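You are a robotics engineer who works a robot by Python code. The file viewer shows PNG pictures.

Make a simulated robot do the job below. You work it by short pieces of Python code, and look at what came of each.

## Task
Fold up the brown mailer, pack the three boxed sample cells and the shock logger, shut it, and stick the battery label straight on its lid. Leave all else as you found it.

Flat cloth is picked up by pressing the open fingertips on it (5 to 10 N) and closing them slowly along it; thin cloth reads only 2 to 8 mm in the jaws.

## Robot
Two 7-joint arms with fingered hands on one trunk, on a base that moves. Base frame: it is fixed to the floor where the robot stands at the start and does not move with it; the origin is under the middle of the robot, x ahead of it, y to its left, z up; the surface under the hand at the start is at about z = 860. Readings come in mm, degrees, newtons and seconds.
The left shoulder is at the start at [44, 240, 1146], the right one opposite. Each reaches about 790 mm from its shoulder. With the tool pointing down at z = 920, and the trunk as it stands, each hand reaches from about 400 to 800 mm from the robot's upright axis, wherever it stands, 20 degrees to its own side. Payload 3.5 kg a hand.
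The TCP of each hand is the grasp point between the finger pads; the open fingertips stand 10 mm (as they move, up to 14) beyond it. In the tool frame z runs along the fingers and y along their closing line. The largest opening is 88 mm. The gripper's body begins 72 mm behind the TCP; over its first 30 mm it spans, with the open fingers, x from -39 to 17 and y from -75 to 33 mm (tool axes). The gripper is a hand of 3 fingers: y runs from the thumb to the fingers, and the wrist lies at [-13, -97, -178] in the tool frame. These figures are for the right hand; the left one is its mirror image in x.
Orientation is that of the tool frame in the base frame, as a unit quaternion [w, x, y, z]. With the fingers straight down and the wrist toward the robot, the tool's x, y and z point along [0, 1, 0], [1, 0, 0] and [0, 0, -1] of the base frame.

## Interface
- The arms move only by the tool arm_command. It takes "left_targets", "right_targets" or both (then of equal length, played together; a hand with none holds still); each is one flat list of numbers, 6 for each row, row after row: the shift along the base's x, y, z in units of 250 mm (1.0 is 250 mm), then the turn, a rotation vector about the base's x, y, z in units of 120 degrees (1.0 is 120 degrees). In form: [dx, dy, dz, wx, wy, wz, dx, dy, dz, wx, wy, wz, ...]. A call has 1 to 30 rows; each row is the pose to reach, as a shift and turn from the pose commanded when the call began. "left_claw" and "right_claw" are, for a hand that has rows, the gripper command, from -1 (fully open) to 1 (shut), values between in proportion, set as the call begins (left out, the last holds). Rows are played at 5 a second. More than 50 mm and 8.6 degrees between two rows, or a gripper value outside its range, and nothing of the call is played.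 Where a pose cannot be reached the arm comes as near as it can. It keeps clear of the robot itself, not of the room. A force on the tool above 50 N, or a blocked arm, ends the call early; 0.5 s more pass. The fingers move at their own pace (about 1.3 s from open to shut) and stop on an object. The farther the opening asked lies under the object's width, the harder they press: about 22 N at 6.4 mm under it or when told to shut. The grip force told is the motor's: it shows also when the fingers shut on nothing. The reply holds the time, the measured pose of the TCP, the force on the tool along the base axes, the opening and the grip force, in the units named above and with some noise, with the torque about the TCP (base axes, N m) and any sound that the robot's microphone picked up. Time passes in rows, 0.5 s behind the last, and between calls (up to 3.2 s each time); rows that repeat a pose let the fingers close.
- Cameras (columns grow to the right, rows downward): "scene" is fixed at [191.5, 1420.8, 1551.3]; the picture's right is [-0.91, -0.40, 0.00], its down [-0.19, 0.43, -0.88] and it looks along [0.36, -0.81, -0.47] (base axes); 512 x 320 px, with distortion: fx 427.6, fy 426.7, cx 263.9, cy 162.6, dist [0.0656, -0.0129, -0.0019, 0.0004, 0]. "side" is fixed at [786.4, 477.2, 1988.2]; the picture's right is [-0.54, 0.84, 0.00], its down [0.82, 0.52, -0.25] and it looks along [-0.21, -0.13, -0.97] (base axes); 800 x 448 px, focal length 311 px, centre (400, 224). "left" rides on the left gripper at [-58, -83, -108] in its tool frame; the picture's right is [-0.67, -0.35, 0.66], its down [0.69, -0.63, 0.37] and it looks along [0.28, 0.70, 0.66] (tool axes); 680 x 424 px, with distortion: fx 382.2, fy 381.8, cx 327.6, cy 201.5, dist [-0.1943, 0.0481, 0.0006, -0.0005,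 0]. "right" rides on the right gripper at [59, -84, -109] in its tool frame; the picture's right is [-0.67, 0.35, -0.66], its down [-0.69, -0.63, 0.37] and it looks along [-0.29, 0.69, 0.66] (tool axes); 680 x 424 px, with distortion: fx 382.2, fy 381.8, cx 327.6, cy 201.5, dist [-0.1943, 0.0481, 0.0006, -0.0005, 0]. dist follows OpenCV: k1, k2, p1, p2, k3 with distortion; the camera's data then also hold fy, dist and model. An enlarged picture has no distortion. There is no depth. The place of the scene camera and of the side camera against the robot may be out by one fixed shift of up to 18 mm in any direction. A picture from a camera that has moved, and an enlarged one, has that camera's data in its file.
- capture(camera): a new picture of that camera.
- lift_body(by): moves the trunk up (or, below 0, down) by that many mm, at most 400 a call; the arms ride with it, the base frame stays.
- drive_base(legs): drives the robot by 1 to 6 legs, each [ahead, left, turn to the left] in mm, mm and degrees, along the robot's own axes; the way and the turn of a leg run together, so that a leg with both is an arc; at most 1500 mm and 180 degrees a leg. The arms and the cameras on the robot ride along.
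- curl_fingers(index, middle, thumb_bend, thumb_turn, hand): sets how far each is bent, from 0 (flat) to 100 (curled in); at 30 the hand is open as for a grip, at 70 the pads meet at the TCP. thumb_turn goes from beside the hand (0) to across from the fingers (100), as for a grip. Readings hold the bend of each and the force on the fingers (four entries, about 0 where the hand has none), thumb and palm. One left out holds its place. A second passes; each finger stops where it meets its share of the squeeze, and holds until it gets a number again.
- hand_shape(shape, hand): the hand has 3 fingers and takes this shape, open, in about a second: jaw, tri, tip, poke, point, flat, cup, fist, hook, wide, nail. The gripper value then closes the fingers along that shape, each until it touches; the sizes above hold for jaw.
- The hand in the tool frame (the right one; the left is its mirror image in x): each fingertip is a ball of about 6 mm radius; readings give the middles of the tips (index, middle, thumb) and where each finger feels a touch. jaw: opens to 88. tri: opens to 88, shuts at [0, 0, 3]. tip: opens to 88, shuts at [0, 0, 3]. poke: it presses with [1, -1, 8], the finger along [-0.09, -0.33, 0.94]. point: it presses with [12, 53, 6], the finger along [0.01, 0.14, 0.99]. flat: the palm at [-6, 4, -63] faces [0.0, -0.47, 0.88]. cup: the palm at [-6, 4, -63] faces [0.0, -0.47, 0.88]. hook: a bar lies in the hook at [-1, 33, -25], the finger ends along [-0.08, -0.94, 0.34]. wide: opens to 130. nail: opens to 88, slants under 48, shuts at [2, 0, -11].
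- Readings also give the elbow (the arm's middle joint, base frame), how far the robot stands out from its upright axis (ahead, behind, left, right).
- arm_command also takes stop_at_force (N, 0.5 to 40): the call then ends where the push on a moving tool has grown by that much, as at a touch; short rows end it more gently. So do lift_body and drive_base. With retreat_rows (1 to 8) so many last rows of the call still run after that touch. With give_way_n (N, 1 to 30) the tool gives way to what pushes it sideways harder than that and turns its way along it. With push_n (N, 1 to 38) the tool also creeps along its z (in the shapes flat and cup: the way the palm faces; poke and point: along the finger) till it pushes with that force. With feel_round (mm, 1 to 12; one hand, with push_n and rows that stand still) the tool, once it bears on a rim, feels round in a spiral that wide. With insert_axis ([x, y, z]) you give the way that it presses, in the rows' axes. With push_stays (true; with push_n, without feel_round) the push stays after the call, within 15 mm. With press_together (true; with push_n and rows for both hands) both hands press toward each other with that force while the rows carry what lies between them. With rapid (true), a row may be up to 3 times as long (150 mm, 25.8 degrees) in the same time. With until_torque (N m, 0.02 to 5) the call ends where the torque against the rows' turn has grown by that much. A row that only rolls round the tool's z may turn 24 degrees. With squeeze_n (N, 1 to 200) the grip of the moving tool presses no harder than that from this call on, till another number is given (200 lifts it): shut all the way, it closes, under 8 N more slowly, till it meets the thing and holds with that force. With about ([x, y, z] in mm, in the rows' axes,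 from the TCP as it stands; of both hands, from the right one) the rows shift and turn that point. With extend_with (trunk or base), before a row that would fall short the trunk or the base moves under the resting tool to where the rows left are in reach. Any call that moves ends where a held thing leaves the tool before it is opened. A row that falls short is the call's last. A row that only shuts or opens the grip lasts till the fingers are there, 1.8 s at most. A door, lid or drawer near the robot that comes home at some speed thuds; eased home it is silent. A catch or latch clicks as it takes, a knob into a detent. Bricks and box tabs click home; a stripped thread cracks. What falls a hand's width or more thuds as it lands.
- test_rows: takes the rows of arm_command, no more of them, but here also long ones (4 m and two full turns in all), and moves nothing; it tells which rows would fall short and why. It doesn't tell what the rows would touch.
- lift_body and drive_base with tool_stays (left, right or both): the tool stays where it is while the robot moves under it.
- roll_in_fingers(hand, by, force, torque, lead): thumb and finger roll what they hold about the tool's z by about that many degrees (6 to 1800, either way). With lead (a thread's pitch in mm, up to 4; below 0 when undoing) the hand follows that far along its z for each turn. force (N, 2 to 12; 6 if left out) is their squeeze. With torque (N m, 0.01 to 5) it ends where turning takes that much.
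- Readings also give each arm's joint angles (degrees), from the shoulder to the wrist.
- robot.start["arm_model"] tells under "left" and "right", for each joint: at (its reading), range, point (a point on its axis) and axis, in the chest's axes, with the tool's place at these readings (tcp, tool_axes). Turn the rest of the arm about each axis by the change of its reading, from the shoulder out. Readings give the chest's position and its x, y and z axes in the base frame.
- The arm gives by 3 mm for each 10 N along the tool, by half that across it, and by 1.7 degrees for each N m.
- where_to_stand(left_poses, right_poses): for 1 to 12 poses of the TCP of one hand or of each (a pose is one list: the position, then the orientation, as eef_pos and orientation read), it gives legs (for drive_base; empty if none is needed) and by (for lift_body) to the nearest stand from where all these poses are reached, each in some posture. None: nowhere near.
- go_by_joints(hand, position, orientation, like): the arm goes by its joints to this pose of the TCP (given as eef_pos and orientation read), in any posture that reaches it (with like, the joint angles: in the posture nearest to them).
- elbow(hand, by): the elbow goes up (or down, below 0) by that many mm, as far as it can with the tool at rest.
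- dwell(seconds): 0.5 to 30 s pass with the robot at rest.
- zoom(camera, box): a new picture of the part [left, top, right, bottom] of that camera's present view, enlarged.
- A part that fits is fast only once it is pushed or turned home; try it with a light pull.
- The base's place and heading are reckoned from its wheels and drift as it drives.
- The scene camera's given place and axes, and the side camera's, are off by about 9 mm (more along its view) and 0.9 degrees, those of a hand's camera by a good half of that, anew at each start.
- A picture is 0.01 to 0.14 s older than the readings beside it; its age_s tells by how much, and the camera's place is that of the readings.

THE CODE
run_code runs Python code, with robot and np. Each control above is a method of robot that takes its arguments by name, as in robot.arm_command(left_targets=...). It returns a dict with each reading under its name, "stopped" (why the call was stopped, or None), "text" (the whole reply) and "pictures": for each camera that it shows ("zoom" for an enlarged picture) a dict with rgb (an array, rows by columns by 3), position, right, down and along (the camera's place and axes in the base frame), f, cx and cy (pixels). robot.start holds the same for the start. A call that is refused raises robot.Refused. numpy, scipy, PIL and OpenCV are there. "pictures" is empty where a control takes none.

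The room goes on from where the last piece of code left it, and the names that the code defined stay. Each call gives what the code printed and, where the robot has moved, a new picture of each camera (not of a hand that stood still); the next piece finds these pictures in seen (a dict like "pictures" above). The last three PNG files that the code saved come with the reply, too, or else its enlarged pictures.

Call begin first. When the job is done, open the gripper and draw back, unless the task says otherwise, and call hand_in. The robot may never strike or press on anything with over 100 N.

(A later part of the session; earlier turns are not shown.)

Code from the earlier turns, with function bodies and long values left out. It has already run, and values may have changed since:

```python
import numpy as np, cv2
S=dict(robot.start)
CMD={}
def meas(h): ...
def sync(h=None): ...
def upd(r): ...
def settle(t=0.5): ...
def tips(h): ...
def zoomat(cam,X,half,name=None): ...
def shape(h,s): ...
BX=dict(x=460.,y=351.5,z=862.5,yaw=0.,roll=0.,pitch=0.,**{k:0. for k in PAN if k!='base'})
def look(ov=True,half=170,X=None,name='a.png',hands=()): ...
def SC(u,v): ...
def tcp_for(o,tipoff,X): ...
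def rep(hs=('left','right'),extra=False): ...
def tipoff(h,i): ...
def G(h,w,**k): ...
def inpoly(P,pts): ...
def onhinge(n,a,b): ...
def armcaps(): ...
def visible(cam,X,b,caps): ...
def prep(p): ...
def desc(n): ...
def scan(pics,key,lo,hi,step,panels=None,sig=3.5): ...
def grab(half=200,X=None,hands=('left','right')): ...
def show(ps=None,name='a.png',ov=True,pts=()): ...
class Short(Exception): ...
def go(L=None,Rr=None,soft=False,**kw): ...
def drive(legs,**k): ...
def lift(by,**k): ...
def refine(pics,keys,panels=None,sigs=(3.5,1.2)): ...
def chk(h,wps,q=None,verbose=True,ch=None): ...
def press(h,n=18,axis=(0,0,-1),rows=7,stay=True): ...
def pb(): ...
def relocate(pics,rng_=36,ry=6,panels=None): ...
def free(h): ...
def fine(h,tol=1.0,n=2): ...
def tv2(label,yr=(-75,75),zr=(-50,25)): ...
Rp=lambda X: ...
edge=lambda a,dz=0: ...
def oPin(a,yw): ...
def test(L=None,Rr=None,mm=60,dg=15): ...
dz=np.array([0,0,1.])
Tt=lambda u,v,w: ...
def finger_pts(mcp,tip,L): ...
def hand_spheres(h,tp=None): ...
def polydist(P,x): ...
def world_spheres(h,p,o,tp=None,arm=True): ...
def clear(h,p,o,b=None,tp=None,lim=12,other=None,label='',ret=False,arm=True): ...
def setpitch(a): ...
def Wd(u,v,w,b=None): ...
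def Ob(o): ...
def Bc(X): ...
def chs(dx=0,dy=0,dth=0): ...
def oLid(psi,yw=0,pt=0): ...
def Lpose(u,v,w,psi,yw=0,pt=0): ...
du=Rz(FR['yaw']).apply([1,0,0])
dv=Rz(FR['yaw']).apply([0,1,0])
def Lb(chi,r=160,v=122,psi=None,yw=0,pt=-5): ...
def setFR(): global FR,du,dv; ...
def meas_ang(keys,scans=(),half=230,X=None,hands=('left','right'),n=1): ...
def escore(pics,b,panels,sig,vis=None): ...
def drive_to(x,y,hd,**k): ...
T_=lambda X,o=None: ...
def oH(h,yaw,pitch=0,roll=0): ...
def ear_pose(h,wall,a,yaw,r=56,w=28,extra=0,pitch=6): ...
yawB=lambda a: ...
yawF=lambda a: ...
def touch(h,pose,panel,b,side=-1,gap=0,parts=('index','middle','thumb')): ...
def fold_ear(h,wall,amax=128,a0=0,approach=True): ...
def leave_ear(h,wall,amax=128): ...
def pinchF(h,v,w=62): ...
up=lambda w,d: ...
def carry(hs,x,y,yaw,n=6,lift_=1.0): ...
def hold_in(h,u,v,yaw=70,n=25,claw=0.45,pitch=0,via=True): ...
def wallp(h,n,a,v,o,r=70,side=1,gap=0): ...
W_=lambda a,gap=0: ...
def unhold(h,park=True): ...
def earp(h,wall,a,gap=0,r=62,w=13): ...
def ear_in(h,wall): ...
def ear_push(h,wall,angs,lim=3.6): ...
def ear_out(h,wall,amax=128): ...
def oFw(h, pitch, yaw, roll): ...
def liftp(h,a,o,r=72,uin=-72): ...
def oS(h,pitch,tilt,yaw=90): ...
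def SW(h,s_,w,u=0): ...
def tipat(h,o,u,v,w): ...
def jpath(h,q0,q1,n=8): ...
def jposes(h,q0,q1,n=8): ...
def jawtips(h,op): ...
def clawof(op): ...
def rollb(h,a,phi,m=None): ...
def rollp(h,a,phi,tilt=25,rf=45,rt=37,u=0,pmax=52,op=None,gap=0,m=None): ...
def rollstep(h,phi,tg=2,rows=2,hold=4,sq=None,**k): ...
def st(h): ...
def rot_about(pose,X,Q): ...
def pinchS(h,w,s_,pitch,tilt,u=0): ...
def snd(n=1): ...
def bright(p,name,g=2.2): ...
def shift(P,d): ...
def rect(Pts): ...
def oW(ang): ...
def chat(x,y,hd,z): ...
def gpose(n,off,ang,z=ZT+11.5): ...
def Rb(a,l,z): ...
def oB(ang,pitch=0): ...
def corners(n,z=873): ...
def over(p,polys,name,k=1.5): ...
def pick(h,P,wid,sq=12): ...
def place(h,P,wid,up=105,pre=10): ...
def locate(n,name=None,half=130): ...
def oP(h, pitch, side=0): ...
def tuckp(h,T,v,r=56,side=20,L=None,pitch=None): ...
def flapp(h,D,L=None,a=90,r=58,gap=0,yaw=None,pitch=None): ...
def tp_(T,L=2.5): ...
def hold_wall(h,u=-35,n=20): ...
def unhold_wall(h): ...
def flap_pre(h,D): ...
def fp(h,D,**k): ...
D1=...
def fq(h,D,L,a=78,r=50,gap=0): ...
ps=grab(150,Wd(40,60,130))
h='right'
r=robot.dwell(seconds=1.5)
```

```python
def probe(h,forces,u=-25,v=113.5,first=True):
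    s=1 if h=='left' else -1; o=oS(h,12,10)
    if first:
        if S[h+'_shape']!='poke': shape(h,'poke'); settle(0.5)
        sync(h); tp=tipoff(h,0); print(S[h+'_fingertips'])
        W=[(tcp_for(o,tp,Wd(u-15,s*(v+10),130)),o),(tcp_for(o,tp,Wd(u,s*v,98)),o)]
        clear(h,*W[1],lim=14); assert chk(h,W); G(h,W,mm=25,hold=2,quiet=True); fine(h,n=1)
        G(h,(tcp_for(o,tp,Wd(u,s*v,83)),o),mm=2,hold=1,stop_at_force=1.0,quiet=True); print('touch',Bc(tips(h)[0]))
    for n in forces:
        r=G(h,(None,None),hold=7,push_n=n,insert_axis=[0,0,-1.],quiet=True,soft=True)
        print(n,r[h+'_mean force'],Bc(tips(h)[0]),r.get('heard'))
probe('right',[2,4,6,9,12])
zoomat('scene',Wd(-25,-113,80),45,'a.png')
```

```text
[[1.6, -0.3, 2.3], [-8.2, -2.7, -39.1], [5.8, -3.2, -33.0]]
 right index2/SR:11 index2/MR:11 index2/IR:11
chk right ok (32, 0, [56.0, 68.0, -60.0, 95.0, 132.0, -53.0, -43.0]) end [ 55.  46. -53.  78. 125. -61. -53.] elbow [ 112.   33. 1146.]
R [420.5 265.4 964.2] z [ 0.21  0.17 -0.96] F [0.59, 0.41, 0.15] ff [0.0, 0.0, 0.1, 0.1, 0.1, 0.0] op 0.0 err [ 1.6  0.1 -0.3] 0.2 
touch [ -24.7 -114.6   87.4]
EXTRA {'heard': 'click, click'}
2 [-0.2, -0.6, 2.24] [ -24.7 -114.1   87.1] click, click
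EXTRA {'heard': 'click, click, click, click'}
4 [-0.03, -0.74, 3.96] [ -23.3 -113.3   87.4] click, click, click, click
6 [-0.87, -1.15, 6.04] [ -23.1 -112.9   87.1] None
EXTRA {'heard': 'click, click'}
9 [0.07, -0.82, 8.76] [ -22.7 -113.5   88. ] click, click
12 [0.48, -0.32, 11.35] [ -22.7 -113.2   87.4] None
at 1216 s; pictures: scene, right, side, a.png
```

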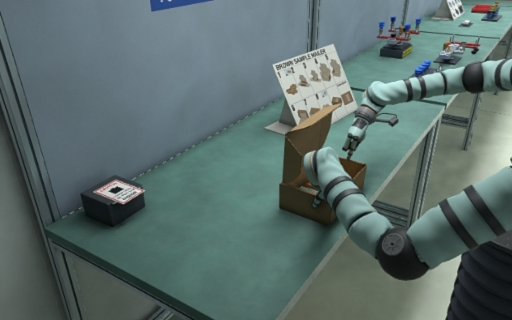

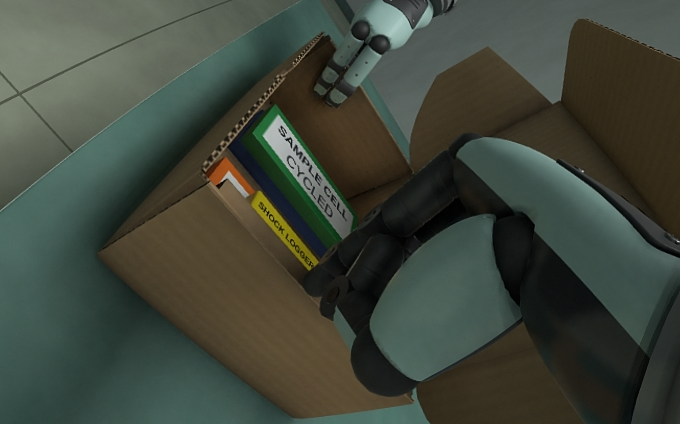

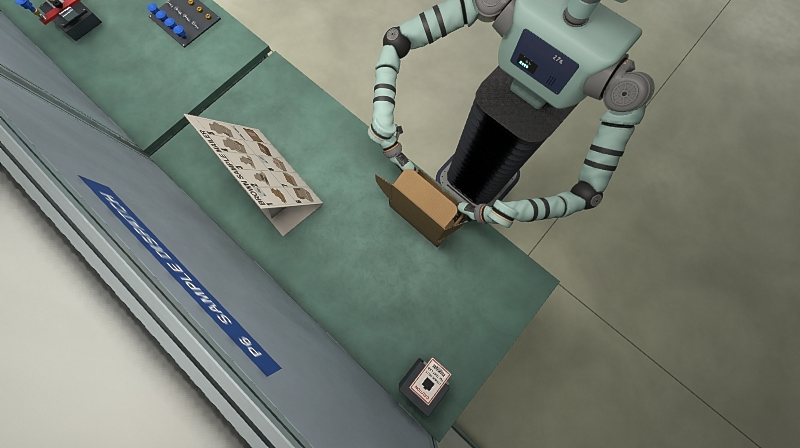

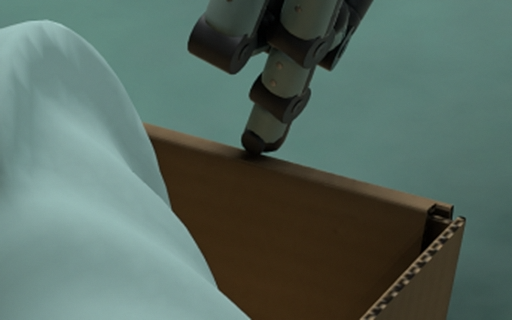

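```python
probe('right',[20,8,3,1.2],first=False)
sync('right'); r=G('right',shift(CMD['right'],dz*6),mm=1,hold=3,soft=True); print(r.get('heard'))
r=robot.dwell(seconds=2); upd(r); print(r.get('heard'))
sync('right'); G('right',shift(CMD['right'],-dz*9),mm=1.5,hold=1,stop_at_force=0.8,quiet=True); print(snd())
probe('right',[1.5,3,6],first=False)
sync('right'); r=G('right',[shift(CMD['right'],dz*4),shift(CMD['right'],dz*40)],mm=4,soft=True); print(r.get('heard'))
```

```text
20 [-1.55, -2.05, 19.13] [ -22.8 -113.3   85.8] None
8 [-1.41, -1.46, 9.87] [ -23.4 -112.8   87.2] None
3 [-0.44, -1.0, 3.55] [ -23.5 -112.1   88.4] None
1.2 [-0.26, -0.24, 0.94] [ -23.9 -114.1   86.4] None
R [421.1 265.1 958.7] z [ 0.21  0.16 -0.96] F [-0.02, 0.1, -0.05] ff [0.0, 0.1, 0.0, 0.0, 0.0, 0.0] op 0.0 err [ 1.1  1.3 -1. ] 0.0 
None
None
[]
1.5 [-0.04, -0.45, 2.02] [ -19.8 -112.8   85.7] None
3 [0.02, -0.17, 2.89] [ -22.6 -114.5   85.9] None
6 [-0.52, -0.67, 5.73] [ -22.8 -114.6   86.8] None
R [420.7 263.5 989.5] z [ 0.21  0.16 -0.96] F [-0.5, -0.4, -0.4] ff [0.0, 0.1, 0.0, 0.2, 0.1, 0.1] op 0.0 err [ 0.  -0.1 -3.2] 0.0 
None
at 1237 s; pictures: scene, right, side
```

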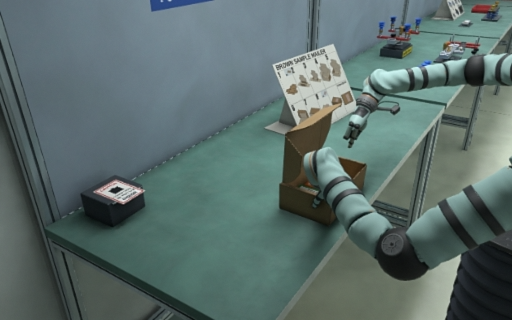

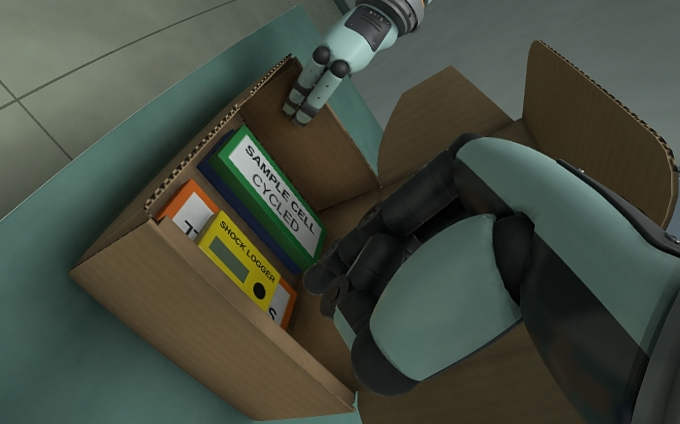

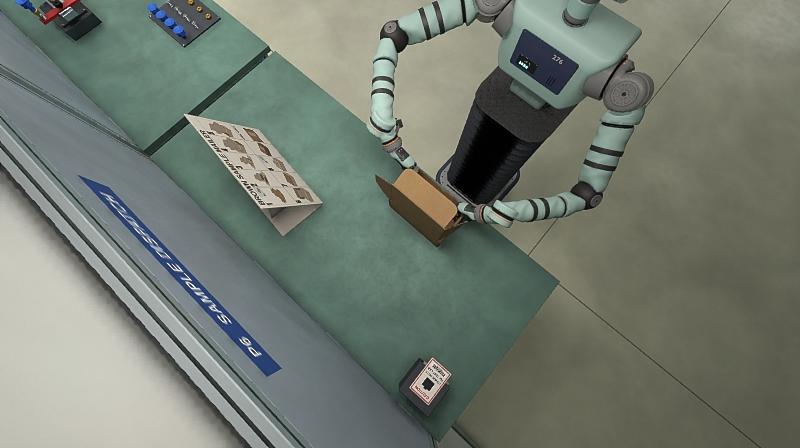

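```python
h='right'; sync(h)
G(h,(Wd(-70,-230,160),oH(h,70,25)),quiet=True); shape(h,'point'); settle(0.5); sync(h)
ps=meas_ang(['x','y','yaw','B','Lid','DR'],half=170,X=Wd(30,-40,110)); setFR()
P=fp(h,BX['DR'],gap=8)
W=[(P[0]-dv*110-du*60+dz*15,oFw(h,20,75,-60)),(P[0]-dv*45+du*3,P[1]),P]; arc=[fp(h,D) for D in (5,30,60,98)]
for x in W: clear(h,*x,lim=12,other=meas('left'))
print(chk(h,W+arc))
if test(Rr=W+arc):
    G(h,W[:2],quiet=True); sync(h); G(h,W[2:],mm=12,hold=2); fine(h,n=1); print(Bc(tips(h)))
ps=grab(130,Wd(60,-130,130)); show(ps,'c.png',pts=list(tips(h)))
```

```text
{'x': 462.6, 'y': 373.2, 'z': 862.5, 'yaw': -10.0, 'F': 85.2, 'B': 89.0, 'Lid': 5.0, 'T': 59.8, 'FL': 90.0, 'FR': 90.0, 'BL': 90.0, 'BR': 90.0, 'DL': 66.5, 'DR': 1.6, 'SL': 90.0, 'SR': 90.0, 'ML': 90.0, 'MR': 90.0, 'IL': 90.0, 'IR': 90.0}
 right clear
 right clear
 right index2/DR:6 thumb2/DR:7 index1/DR:9
chk right ok (21, 0, [32.0, 63.0, -30.0, 89.0, 143.0, -59.0, -47.0]) end [  8.   6.  -8. 105.  43. -36.  67.] elbow [-49. 199. 955.]
True
14 rows: every row is in reach
R [ 466.8  191.6 1012.1] z [ 0.05  0.98 -0.18] F [0.23, 0.21, 0.22] ff [0.1, 0.0, 0.1, 0.0, 0.0, 0.0] op 0.0 err [ 0.4 -0.8  0.9] 0.4 
R [ 464.6  193.  1009.5] z [ 0.04  0.98 -0.18] F [-0.34, 0.03, -0.25] ff [0.0, 0.1, 0.0, 0.0, 0.0, 0.0] op 0.0 err [-1.8  0.6 -1.7] 0.4 
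[[  81.8 -166.9  156.5]
 [  34.5 -225.9  146.2]
 [  62.2 -193.3  164.7]]
at 1246 s; pictures: scene, right, side, c.png
```

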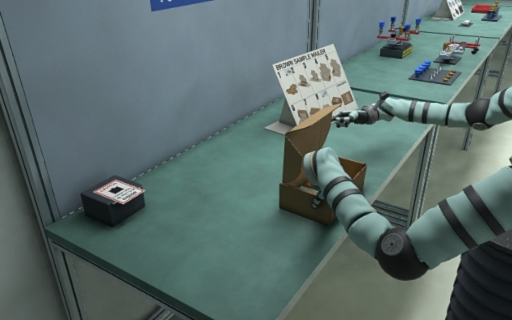

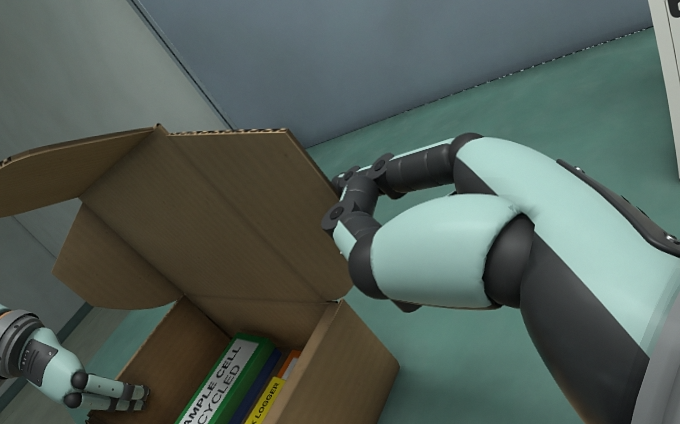

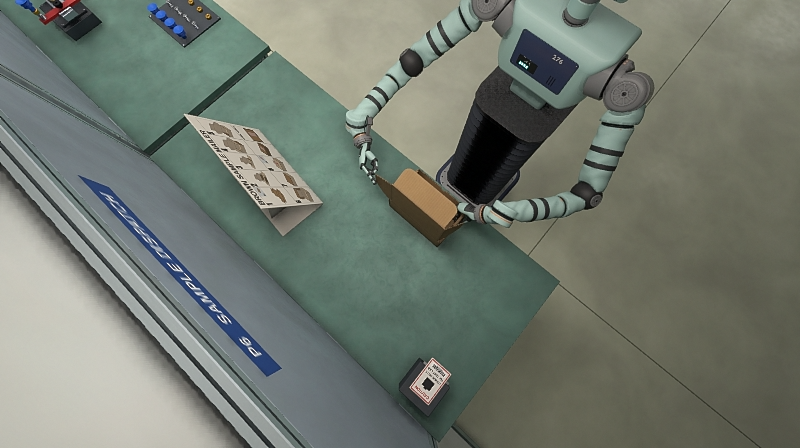

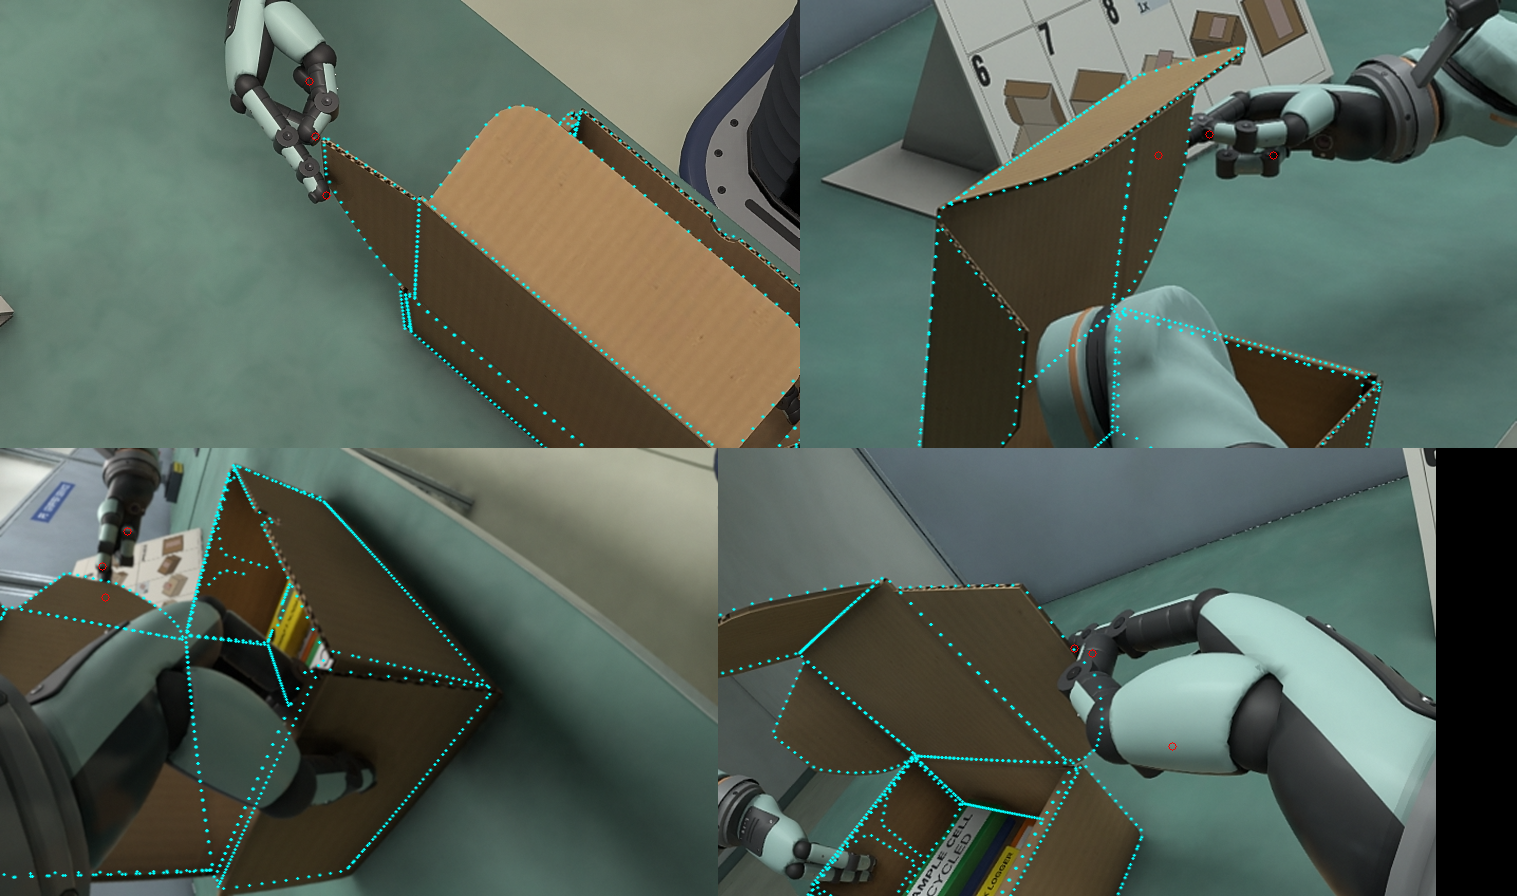

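```python
BX['Lid']=4; sync(h)
for D0,D1 in ((2,20),(20,40),(40,60),(60,80)):
    r=G(h,[fp(h,D) for D in np.linspace(D0,D1,5)[1:]],mm=6,hold=3,soft=True)
    if r['stopped'] or np.linalg.norm(r[h+'_mean force'])>7: break
ps=grab(150,Wd(40,-60,130)); scan(ps,'Lid',-4,25,1,panels=['Lid','T','DL']); scan(ps,'DR',max(0,D1-40),D1+12,2); print(BX['Lid'],BX['DR'],Bc(tips(h)[0]))
if D1==80 and BX['DR']>68:
    L_=min(BX['Lid']-1,9); G(h,[fq(h,D,L_) for D in (86,92,97)],mm=4,hold=3,soft=True)
    ps=grab(120,Wd(40,-60,130)); scan(ps,'Lid',-4,20,1,panels=['Lid','T','DL']); print(scan(ps,'DR',85,112,1),BX['Lid']); show(ps,'a.png',pts=list(tips(h)))
    G(h,[fq(h,D,5) for D in (85,70,58,50)],mm=6,hold=1,soft=True)
ps=grab(150,Wd(40,-40,130)); scan(ps,'Lid',-4,15,1,panels=['Lid','T','DL']); scan(ps,'DR',50,80,1.5); refine(ps,['B','Lid','T','DR']); pb(); show(ps,'c.png')
```

```text
R [ 443.7  200.1 1010.6] z [ 0.1   0.98 -0.17] F [0.57, -0.11, -0.04] ff [0.8, 0.0, 0.1, 0.0, 0.0, 0.0] op 80.7 err [ 2.7 -1.7  1. ] 0.5 
R [ 424.2  213.6 1008.8] z [ 0.18  0.97 -0.17] F [1.49, -1.74, -0.17] ff [2.1, 0.0, 0.0, 0.1, 0.0, 0.1] op 0.0 err [ 0.7 -3.4  0.3] 0.4 
R [ 413.7  240.3 1006.9] z [ 0.33  0.93 -0.17] F [0.1, -2.67, 0.3] ff [2.0, 0.0, 0.0, 0.1, 0.1, 0.0] op 80.9 err [ 1.1 -2.  -0.8] 0.3 
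R [ 410.3  268.3 1008.7] z [ 0.47  0.86 -0.17] F [0.34, -1.82, 0.16] ff [1.8, 0.0, 0.0, 0.1, 0.0, 0.0] op 80.9 err [ 0.7 -2.2  1.5] 0.5 
9.0 74.0 [  16.8 -127.4  155.1]
R [ 418.8  289.1 1006.3] z [ 0.58  0.79 -0.17] F [-0.88, -2.07, 0.83] ff [2.1, 0.0, 0.1, 0.0, 0.1, 0.1] op 80.9 err [ 0.1 -2.7  2.6] 0.3 
85.0 7.0
R [ 423.7  234.6 1007.7] z [ 0.25  0.95 -0.17] F [-0.5, 0.6, -0.4] ff [0.0, 0.1, 0.0, 0.0, 0.0, 0.0] op 80.9 err [-1.6 -0.2 -0.2] 0.2 
{'x': 462.6, 'y': 373.2, 'z': 862.5, 'yaw': -10.0, 'F': 85.2, 'B': 89.0, 'Lid': 6.0, 'T': 58.8, 'FL': 90.0, 'FR': 90.0, 'BL': 90.0, 'BR': 90.0, 'DL': 66.5, 'DR': 59.0, 'SL': 90.0, 'SR': 90.0, 'ML': 90.0, 'MR': 90.0, 'IL': 90.0, 'IR': 90.0}
at 1261 s; pictures: scene, right, side, a.png, c.png
```

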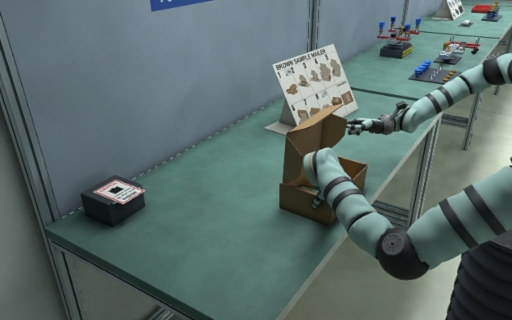

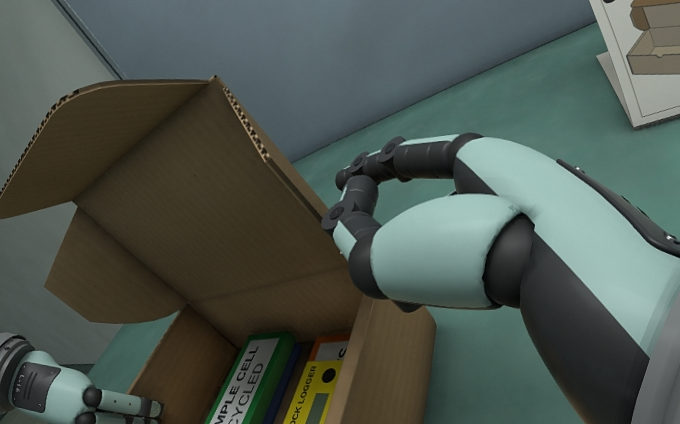

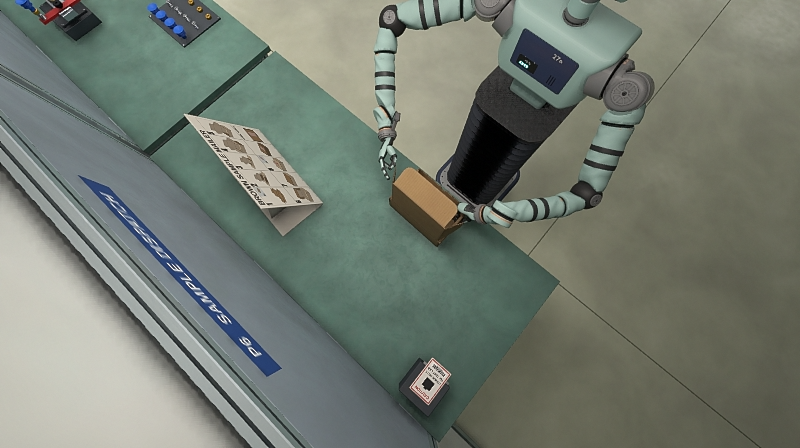

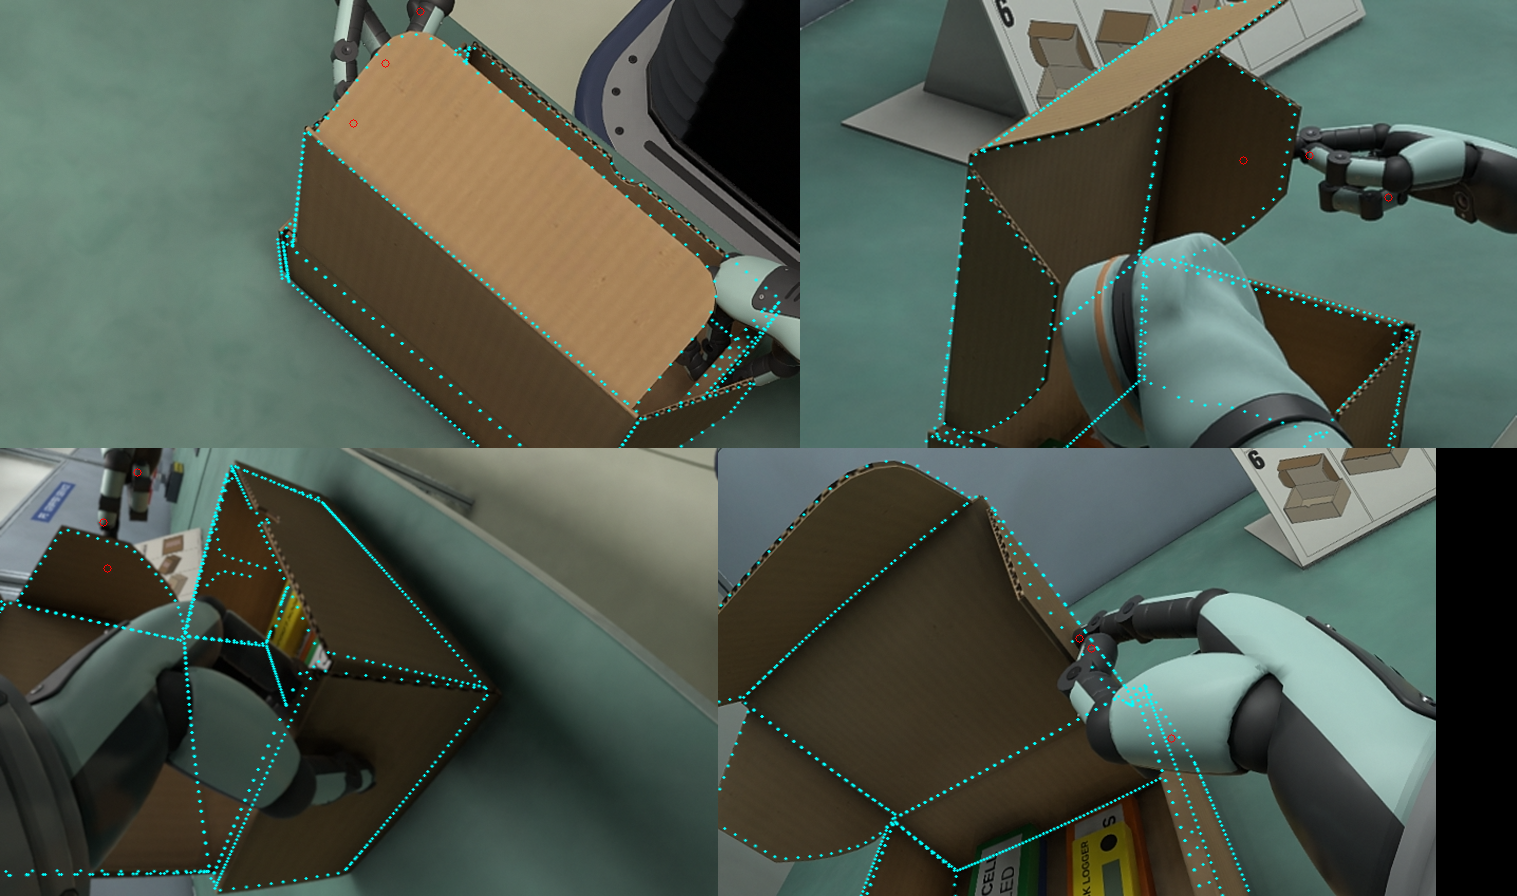

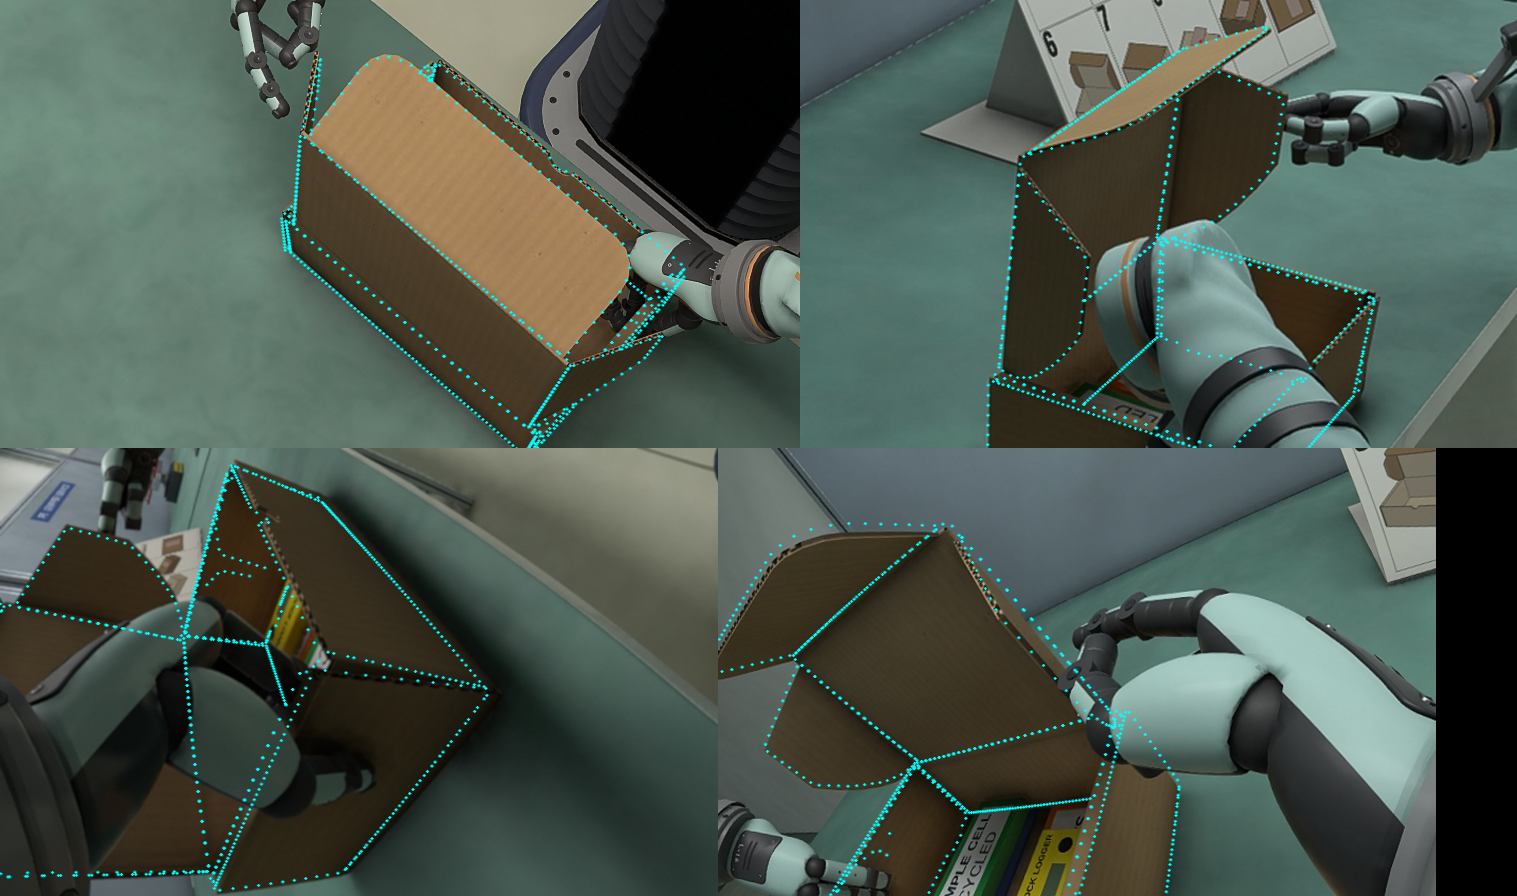

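```python
sync('right'); G('right',shift(CMD['right'],-dv*25),quiet=True)
unhold_wall('left'); print(snd(3))
probe('left',[2,5,10,20,8,2],u=-42)
sync('left'); r=G('left',shift(CMD['left'],dz*6),mm=1,hold=3,soft=True,quiet=True); print(r.get('heard'))
sync('left'); G('left',shift(CMD['left'],-dz*9),mm=1.5,hold=1,stop_at_force=0.8,quiet=True); print(snd())
probe('left',[1.5,3,6],first=False)
sync('left'); r=G('left',[shift(CMD['left'],dz*4),shift(CMD['left'],dz*30)],mm=4,soft=True); print(r.get('heard'))
```

```text
[]
[[-1.8, 0.8, 2.3], [8.1, -3.0, -39.5], [-4.7, -2.4, -34.3]]
 left index2/SL:11 index2/ML:11 index2/IL:11 index2/FL:13
chk left ok (48, 0, [36.0, 49.0, -23.0, 96.0, 115.0, -82.0, -24.0]) end [ 42.  35. -29.  83. 109. -81. -41.] elbow [ 221.  799. 1078.]
L [442.8 493.3 963.2] z [ 0.14 -0.24 -0.96] F [0.09, 0.29, -0.04] ff [0.0, 0.1, 0.1, 0.1, 0.1, 0.1] op 0.1 err [ 0.2 -0.1 -1.2] 0.3 
touch [-41.  112.6  83.4]
2 [-0.21, -1.21, 1.14] [-40.8 113.8  82.9] None
5 [-0.2, -1.98, 2.65] [-42.3 113.   78.7] None
10 [-0.26, -1.87, 1.44] [-41.  116.4  62.5] None
20 [0.72, 2.75, 14.8] [-41.6 113.8  56.6] None
8 [0.85, 1.95, 9.82] [-41.9 114.7  56. ] None
2 [0.98, 0.87, 2.82] [-41.8 114.5  56.4] None
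None
[]
1.5 [0.38, 0.28, 1.47] [-41.8 113.1  60.3] None
3 [0.11, 0.95, 2.41] [-40.9 113.5  58.9] None
6 [0.25, 1.87, 4.7] [-40.9 113.5  57.1] None
L [444.4 493.4 954. ] z [ 0.14 -0.24 -0.96] F [0.2, 0.0, -0.7] ff [0.1, 0.0, 0.0, 0.0, 0.0, 0.1] op 0.1 err [ 0.5 -0.1 -0.6] 0.0 
None
at 1298 s; pictures: scene, right, left, side
```

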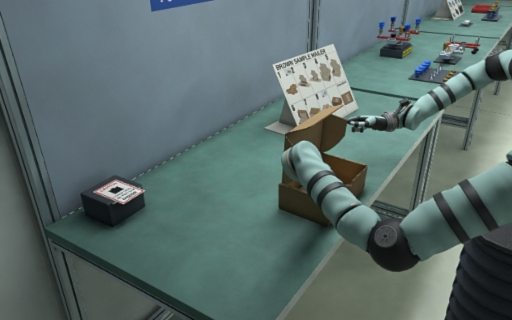

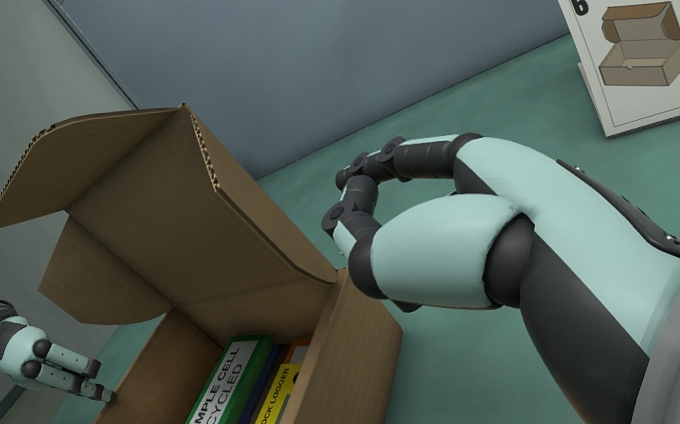

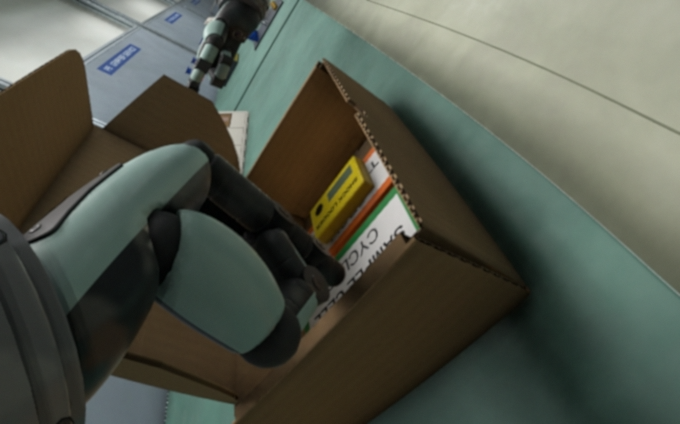

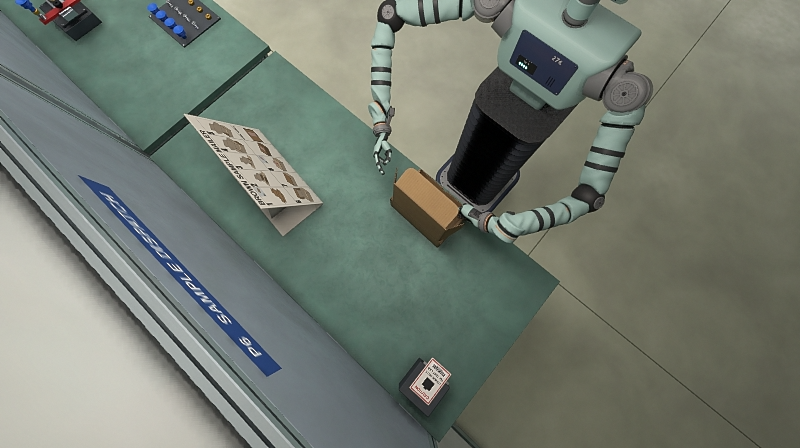

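```python
sync('left'); G('left',[shift(CMD['left'],dz*30-du*10),(Wd(-90,200,170),oH('left',70,10))],mm=20,quiet=True)
b0=dict(BX); ps=grab(170,Wd(20,0,100))
scan(ps,'y',BX['y']-4,BX['y']+16,2); refine(ps,['x','y','yaw']); refine(ps,['x','y','yaw','B','Lid','T','DL','DR','F']); pb(); show(ps,'c.png')
b1=dict(BX)
for i,nm in ((slice(0,2),'fixed'),(slice(2,3),'left'),(slice(3,4),'right')):
    BX.update(b1); refine(ps[i],['x','y'],sigs=(2.5,1.2)); print(nm,round(BX['x'],1),round(BX['y'],1))
BX.update(b1); setFR()
```

```text
{'x': 462.5, 'y': 377.6, 'z': 862.5, 'yaw': -11.4, 'F': 83.3, 'B': 89.0, 'Lid': 6.0, 'T': 59.2, 'FL': 90.0, 'FR': 90.0, 'BL': 90.0, 'BR': 90.0, 'DL': 67.5, 'DR': 57.5, 'SL': 90.0, 'SR': 90.0, 'ML': 90.0, 'MR': 90.0, 'IL': 90.0, 'IR': 90.0}
Traceback (most recent call last):
  File "code160", line 6, in <module>
    BX.update(b1); refine(ps[i],['x','y'],sigs=(2.5,1.2)); print(nm,round(BX['x'],1),round(BX['y'],1))
                   ~~~~~~^^^^^^^^^^^^^^^^^^^^^^^^^^^^^^^^
  File "code22", line 6, in refine
    vis={k:escore(pics,BX,pan[k],sig)[1] for k in set(keys)}
           ~~~~~~^^^^^^^^^^^^^^^^^^^^
  File "code53", line 18, in escore
    E=[map_coordinates(J,[uv[:,1],uv[:,0]],order=1,cval=0) for J in p['_E'][sig]]
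                                                                    ~~~~~~~^^^^^
KeyError: 2.5
at 1301 s; pictures: scene, left, side, c.png
```

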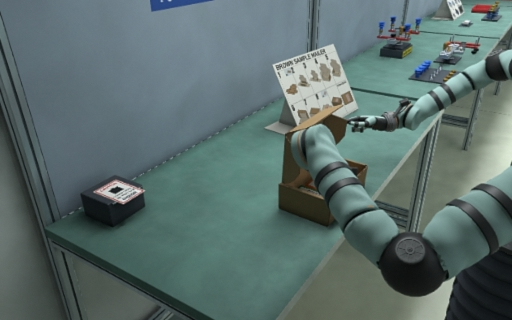

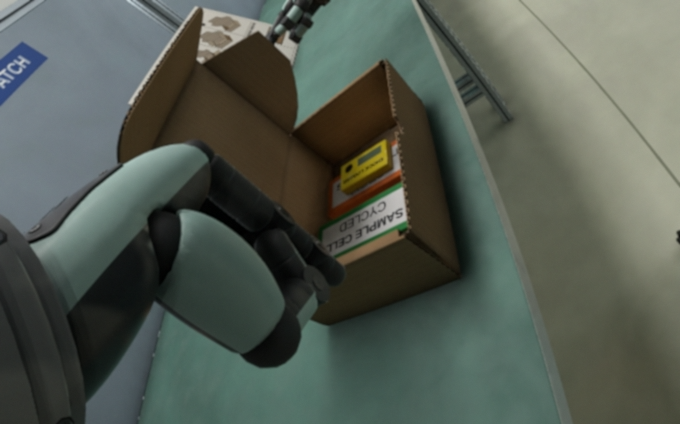

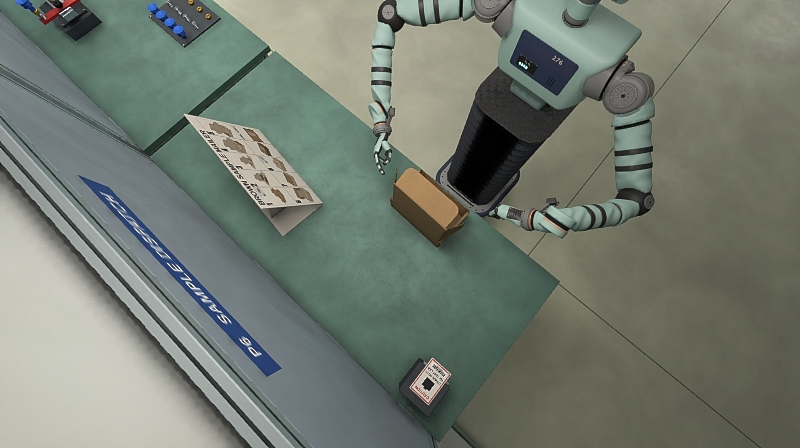

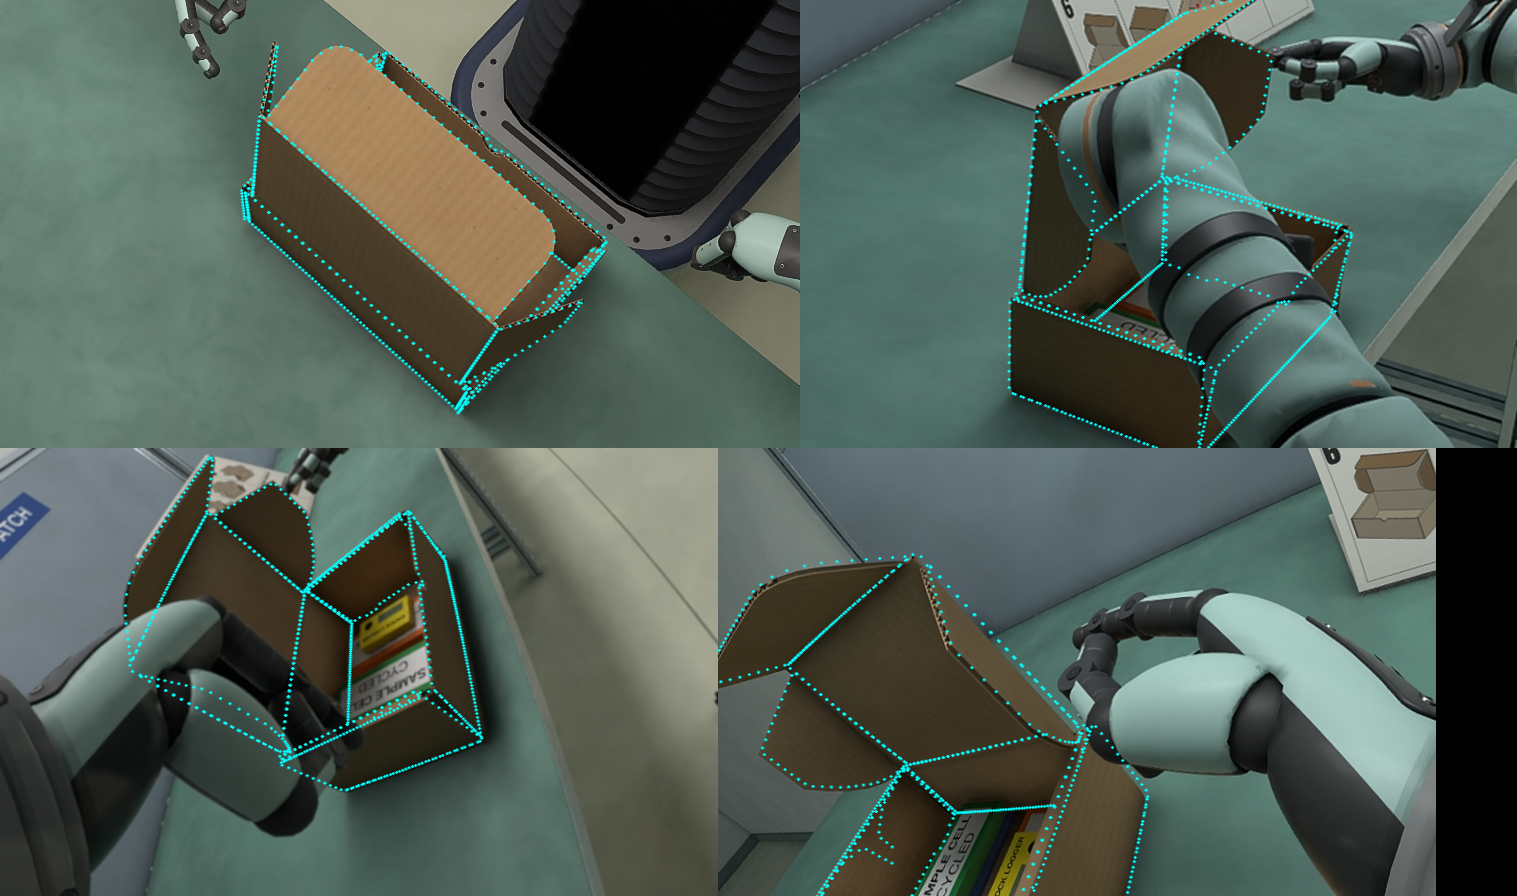

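```python
for i,nm in ((slice(0,2),'fixed'),(slice(2,3),'left'),(slice(3,4),'right'),(slice(2,4),'hands')):
    BX.update(b1); refine(ps[i],['x','y']); print(nm,round(BX['x'],1),round(BX['y'],1))
BX.update(b1); setFR()
```

```text
fixed 462.5 377.6
left 462.5 377.6
right 462.5 377.6
hands 462.5 377.6
at 1301 s; pictures: none, as the robot has not moved
```

```python
OFF=np.array([-1.0,2.7,0])
probe('left',[2,5],u=-42,v=118)
if Bc(tips('left')[0])[2]>84:
    probe('left',[10,20,8,2],first=False)
    sync('left'); r=G('left',shift(CMD['left'],dz*6),mm=1,hold=3,soft=True,quiet=True); print(r.get('heard'))
    sync('left'); G('left',shift(CMD['left'],-dz*8),mm=1.5,hold=1,stop_at_force=0.8,quiet=True); print(snd())
    probe('left',[1.5,3,6],first=False)
sync('left'); r=G('left',[shift(CMD['left'],dz*4),shift(CMD['left'],dz*30)],mm=4,soft=True); print(r.get('heard'))
```

```text
[[-2.2, 0.9, 3.4], [7.2, -3.6, -40.1], [-4.7, -2.7, -35.2]]
 left index2/SL:11 index2/ML:11 index2/FL:12 index2/IL:12
chk left ok (45, 0, [38.0, 50.0, -26.0, 99.0, 114.0, -80.0, -21.0]) end [ 43.  36. -29.  81. 113. -82. -44.] elbow [ 223.  802. 1084.]
L [447.9 503.4 964.2] z [ 0.13 -0.23 -0.96] F [0.03, -0.28, -0.15] ff [0.0, 0.1, 0.0, 0.0, 0.0, 0.1] op 0.1 err [ 1.4  0.5 -1.3] 0.3 
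touch [-43.2 117.8  86.3]
2 [0.39, 0.34, 2.11] [-43.2 118.5  86.1] None
5 [0.38, -0.22, 4.13] [-42.7 117.9  85.7] None
10 [0.07, -3.22, 9.01] [-43.4 121.7  85.5] None
20 [0.46, -4.93, 18.08] [-43.8 122.5  83.4] None
8 [-0.78, -1.34, 9.59] [-43.6 123.1  83.8] None
2 [-0.88, -0.89, 3.3] [-43.8 124.4  82.9] None
None
[]
1.5 [-0.13, -0.24, 0.13] [-41.5 117.4  77.3] None
3 [-0.11, -0.18, 0.27] [-42.2 116.5  68.7] None
6 [-0.1, -0.24, 1.5] [-42.6 118.4  57.9] None
L [445.5 500.3 951.8] z [ 0.13 -0.23 -0.96] F [0.4, -0.3, 0.0] ff [0.1, 0.0, 0.1, 0.0, 0.1, 0.0] op 0.1 err [-0.6 -2.6 -2.7] 0.3 
None
at 1329 s; pictures: scene, left, side
```

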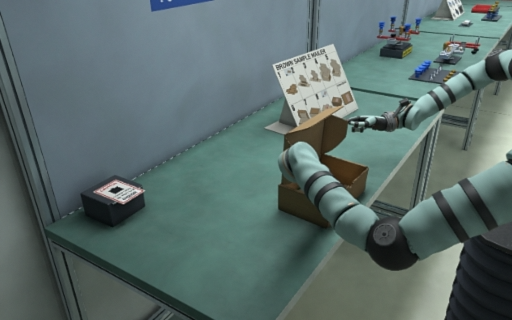

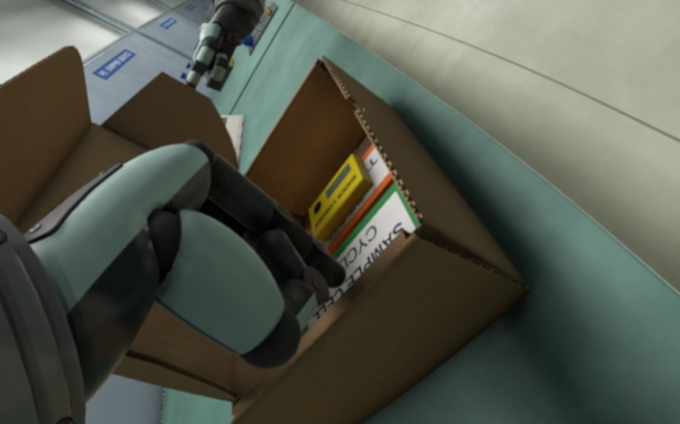

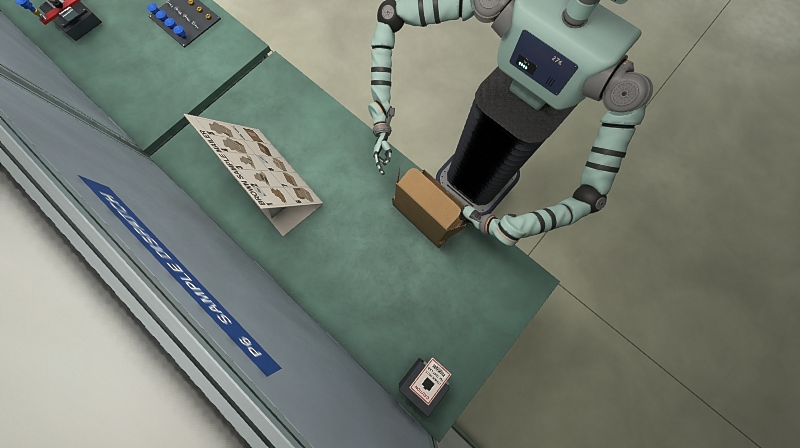

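```python
sync('left'); G('left',[shift(CMD['left'],dz*30-du*10),(Wd(-100,240,170),oH('left',70,20))],mm=20,quiet=True)
shape('left','point'); settle(0.5); sync()
ps=grab(170,Wd(20,0,100))
scan(ps,'y',BX['y']-2,BX['y']+18,2); refine(ps,['x','y','yaw']); refine(ps,['x','y','yaw','B','Lid','T','DL','DR','F']); pb(); setFR(); show(ps,'c.png')
def fz(h,D,L,gap=0,a=88,r=56,ex=0):
    s=1 if h=='left' else -1
    return shift(flapp(h,D,L=L,a=a,r=r,gap=gap,yaw=np.interp(D,[55,95],[82,70]),pitch=np.interp(L,[5,48],[10,18])),OFF-s*dv*ex)
for hh,D in (('left',BX['DL']),('right',BX['DR'])):
    for L in (6,25,48): clear(hh,*fz(hh,94,L),b={'DL':94,'DR':94,'Lid':L},lim=14,label=str(L))
    print(chk(hh,[fz(hh,D,BX['Lid'],gap=45),fz(hh,D,BX['Lid'],gap=6),fz(hh,94,8),fz(hh,94,28),fz(hh,94,48)]))
```

```text
{'x': 460.5, 'y': 384.2, 'z': 862.5, 'yaw': -12.6, 'F': 82.9, 'B': 89.0, 'Lid': 6.0, 'T': 58.2, 'FL': 90.0, 'FR': 90.0, 'BL': 90.0, 'BR': 90.0, 'DL': 67.1, 'DR': 57.5, 'SL': 90.0, 'SR': 90.0, 'ML': 90.0, 'MR': 90.0, 'IL': 90.0, 'IR': 90.0}
6 left index2/DL:-1 index1/DL:13
25 left index2/DL:-1 index1/DL:13
48 left index2/DL:-1 middle1/SL:9 middle1/ML:9 middle0/SL:10 middle0/ML:10 index2/ML:10 index2/IL:10 middle1/F:11 index2/SL:11
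chk left ok (35, 0, [26.0, 52.0, -14.0, 92.0, 129.0, -74.0, -22.0]) end [  7.  28. -22. 105.  50. -26.  69.] elbow [ 57. 824. 983.]
True
6 right index2/DR:-2 index1/DR:12
25 right index2/DR:-2 index1/DR:12 thumb2/DR:13
48 right index2/DR:-2 middle1/SR:5 middle1/MR:5 middle0/SR:6 middle0/MR:6 middle2/F:7 middle1/F:7 middle1/FR:8 middle2/FR:9
chk right ok (32, 3, [46.0, 56.0, -79.0, 112.0, 126.0, 47.0, -1.0]) end [ 45.  55. -82. 110. 125.  48.  -4.] elbow [ 5.200e+01 -1.000e+00  1.124e+03]
True
at 1333 s; pictures: scene, left, side, c.png
```

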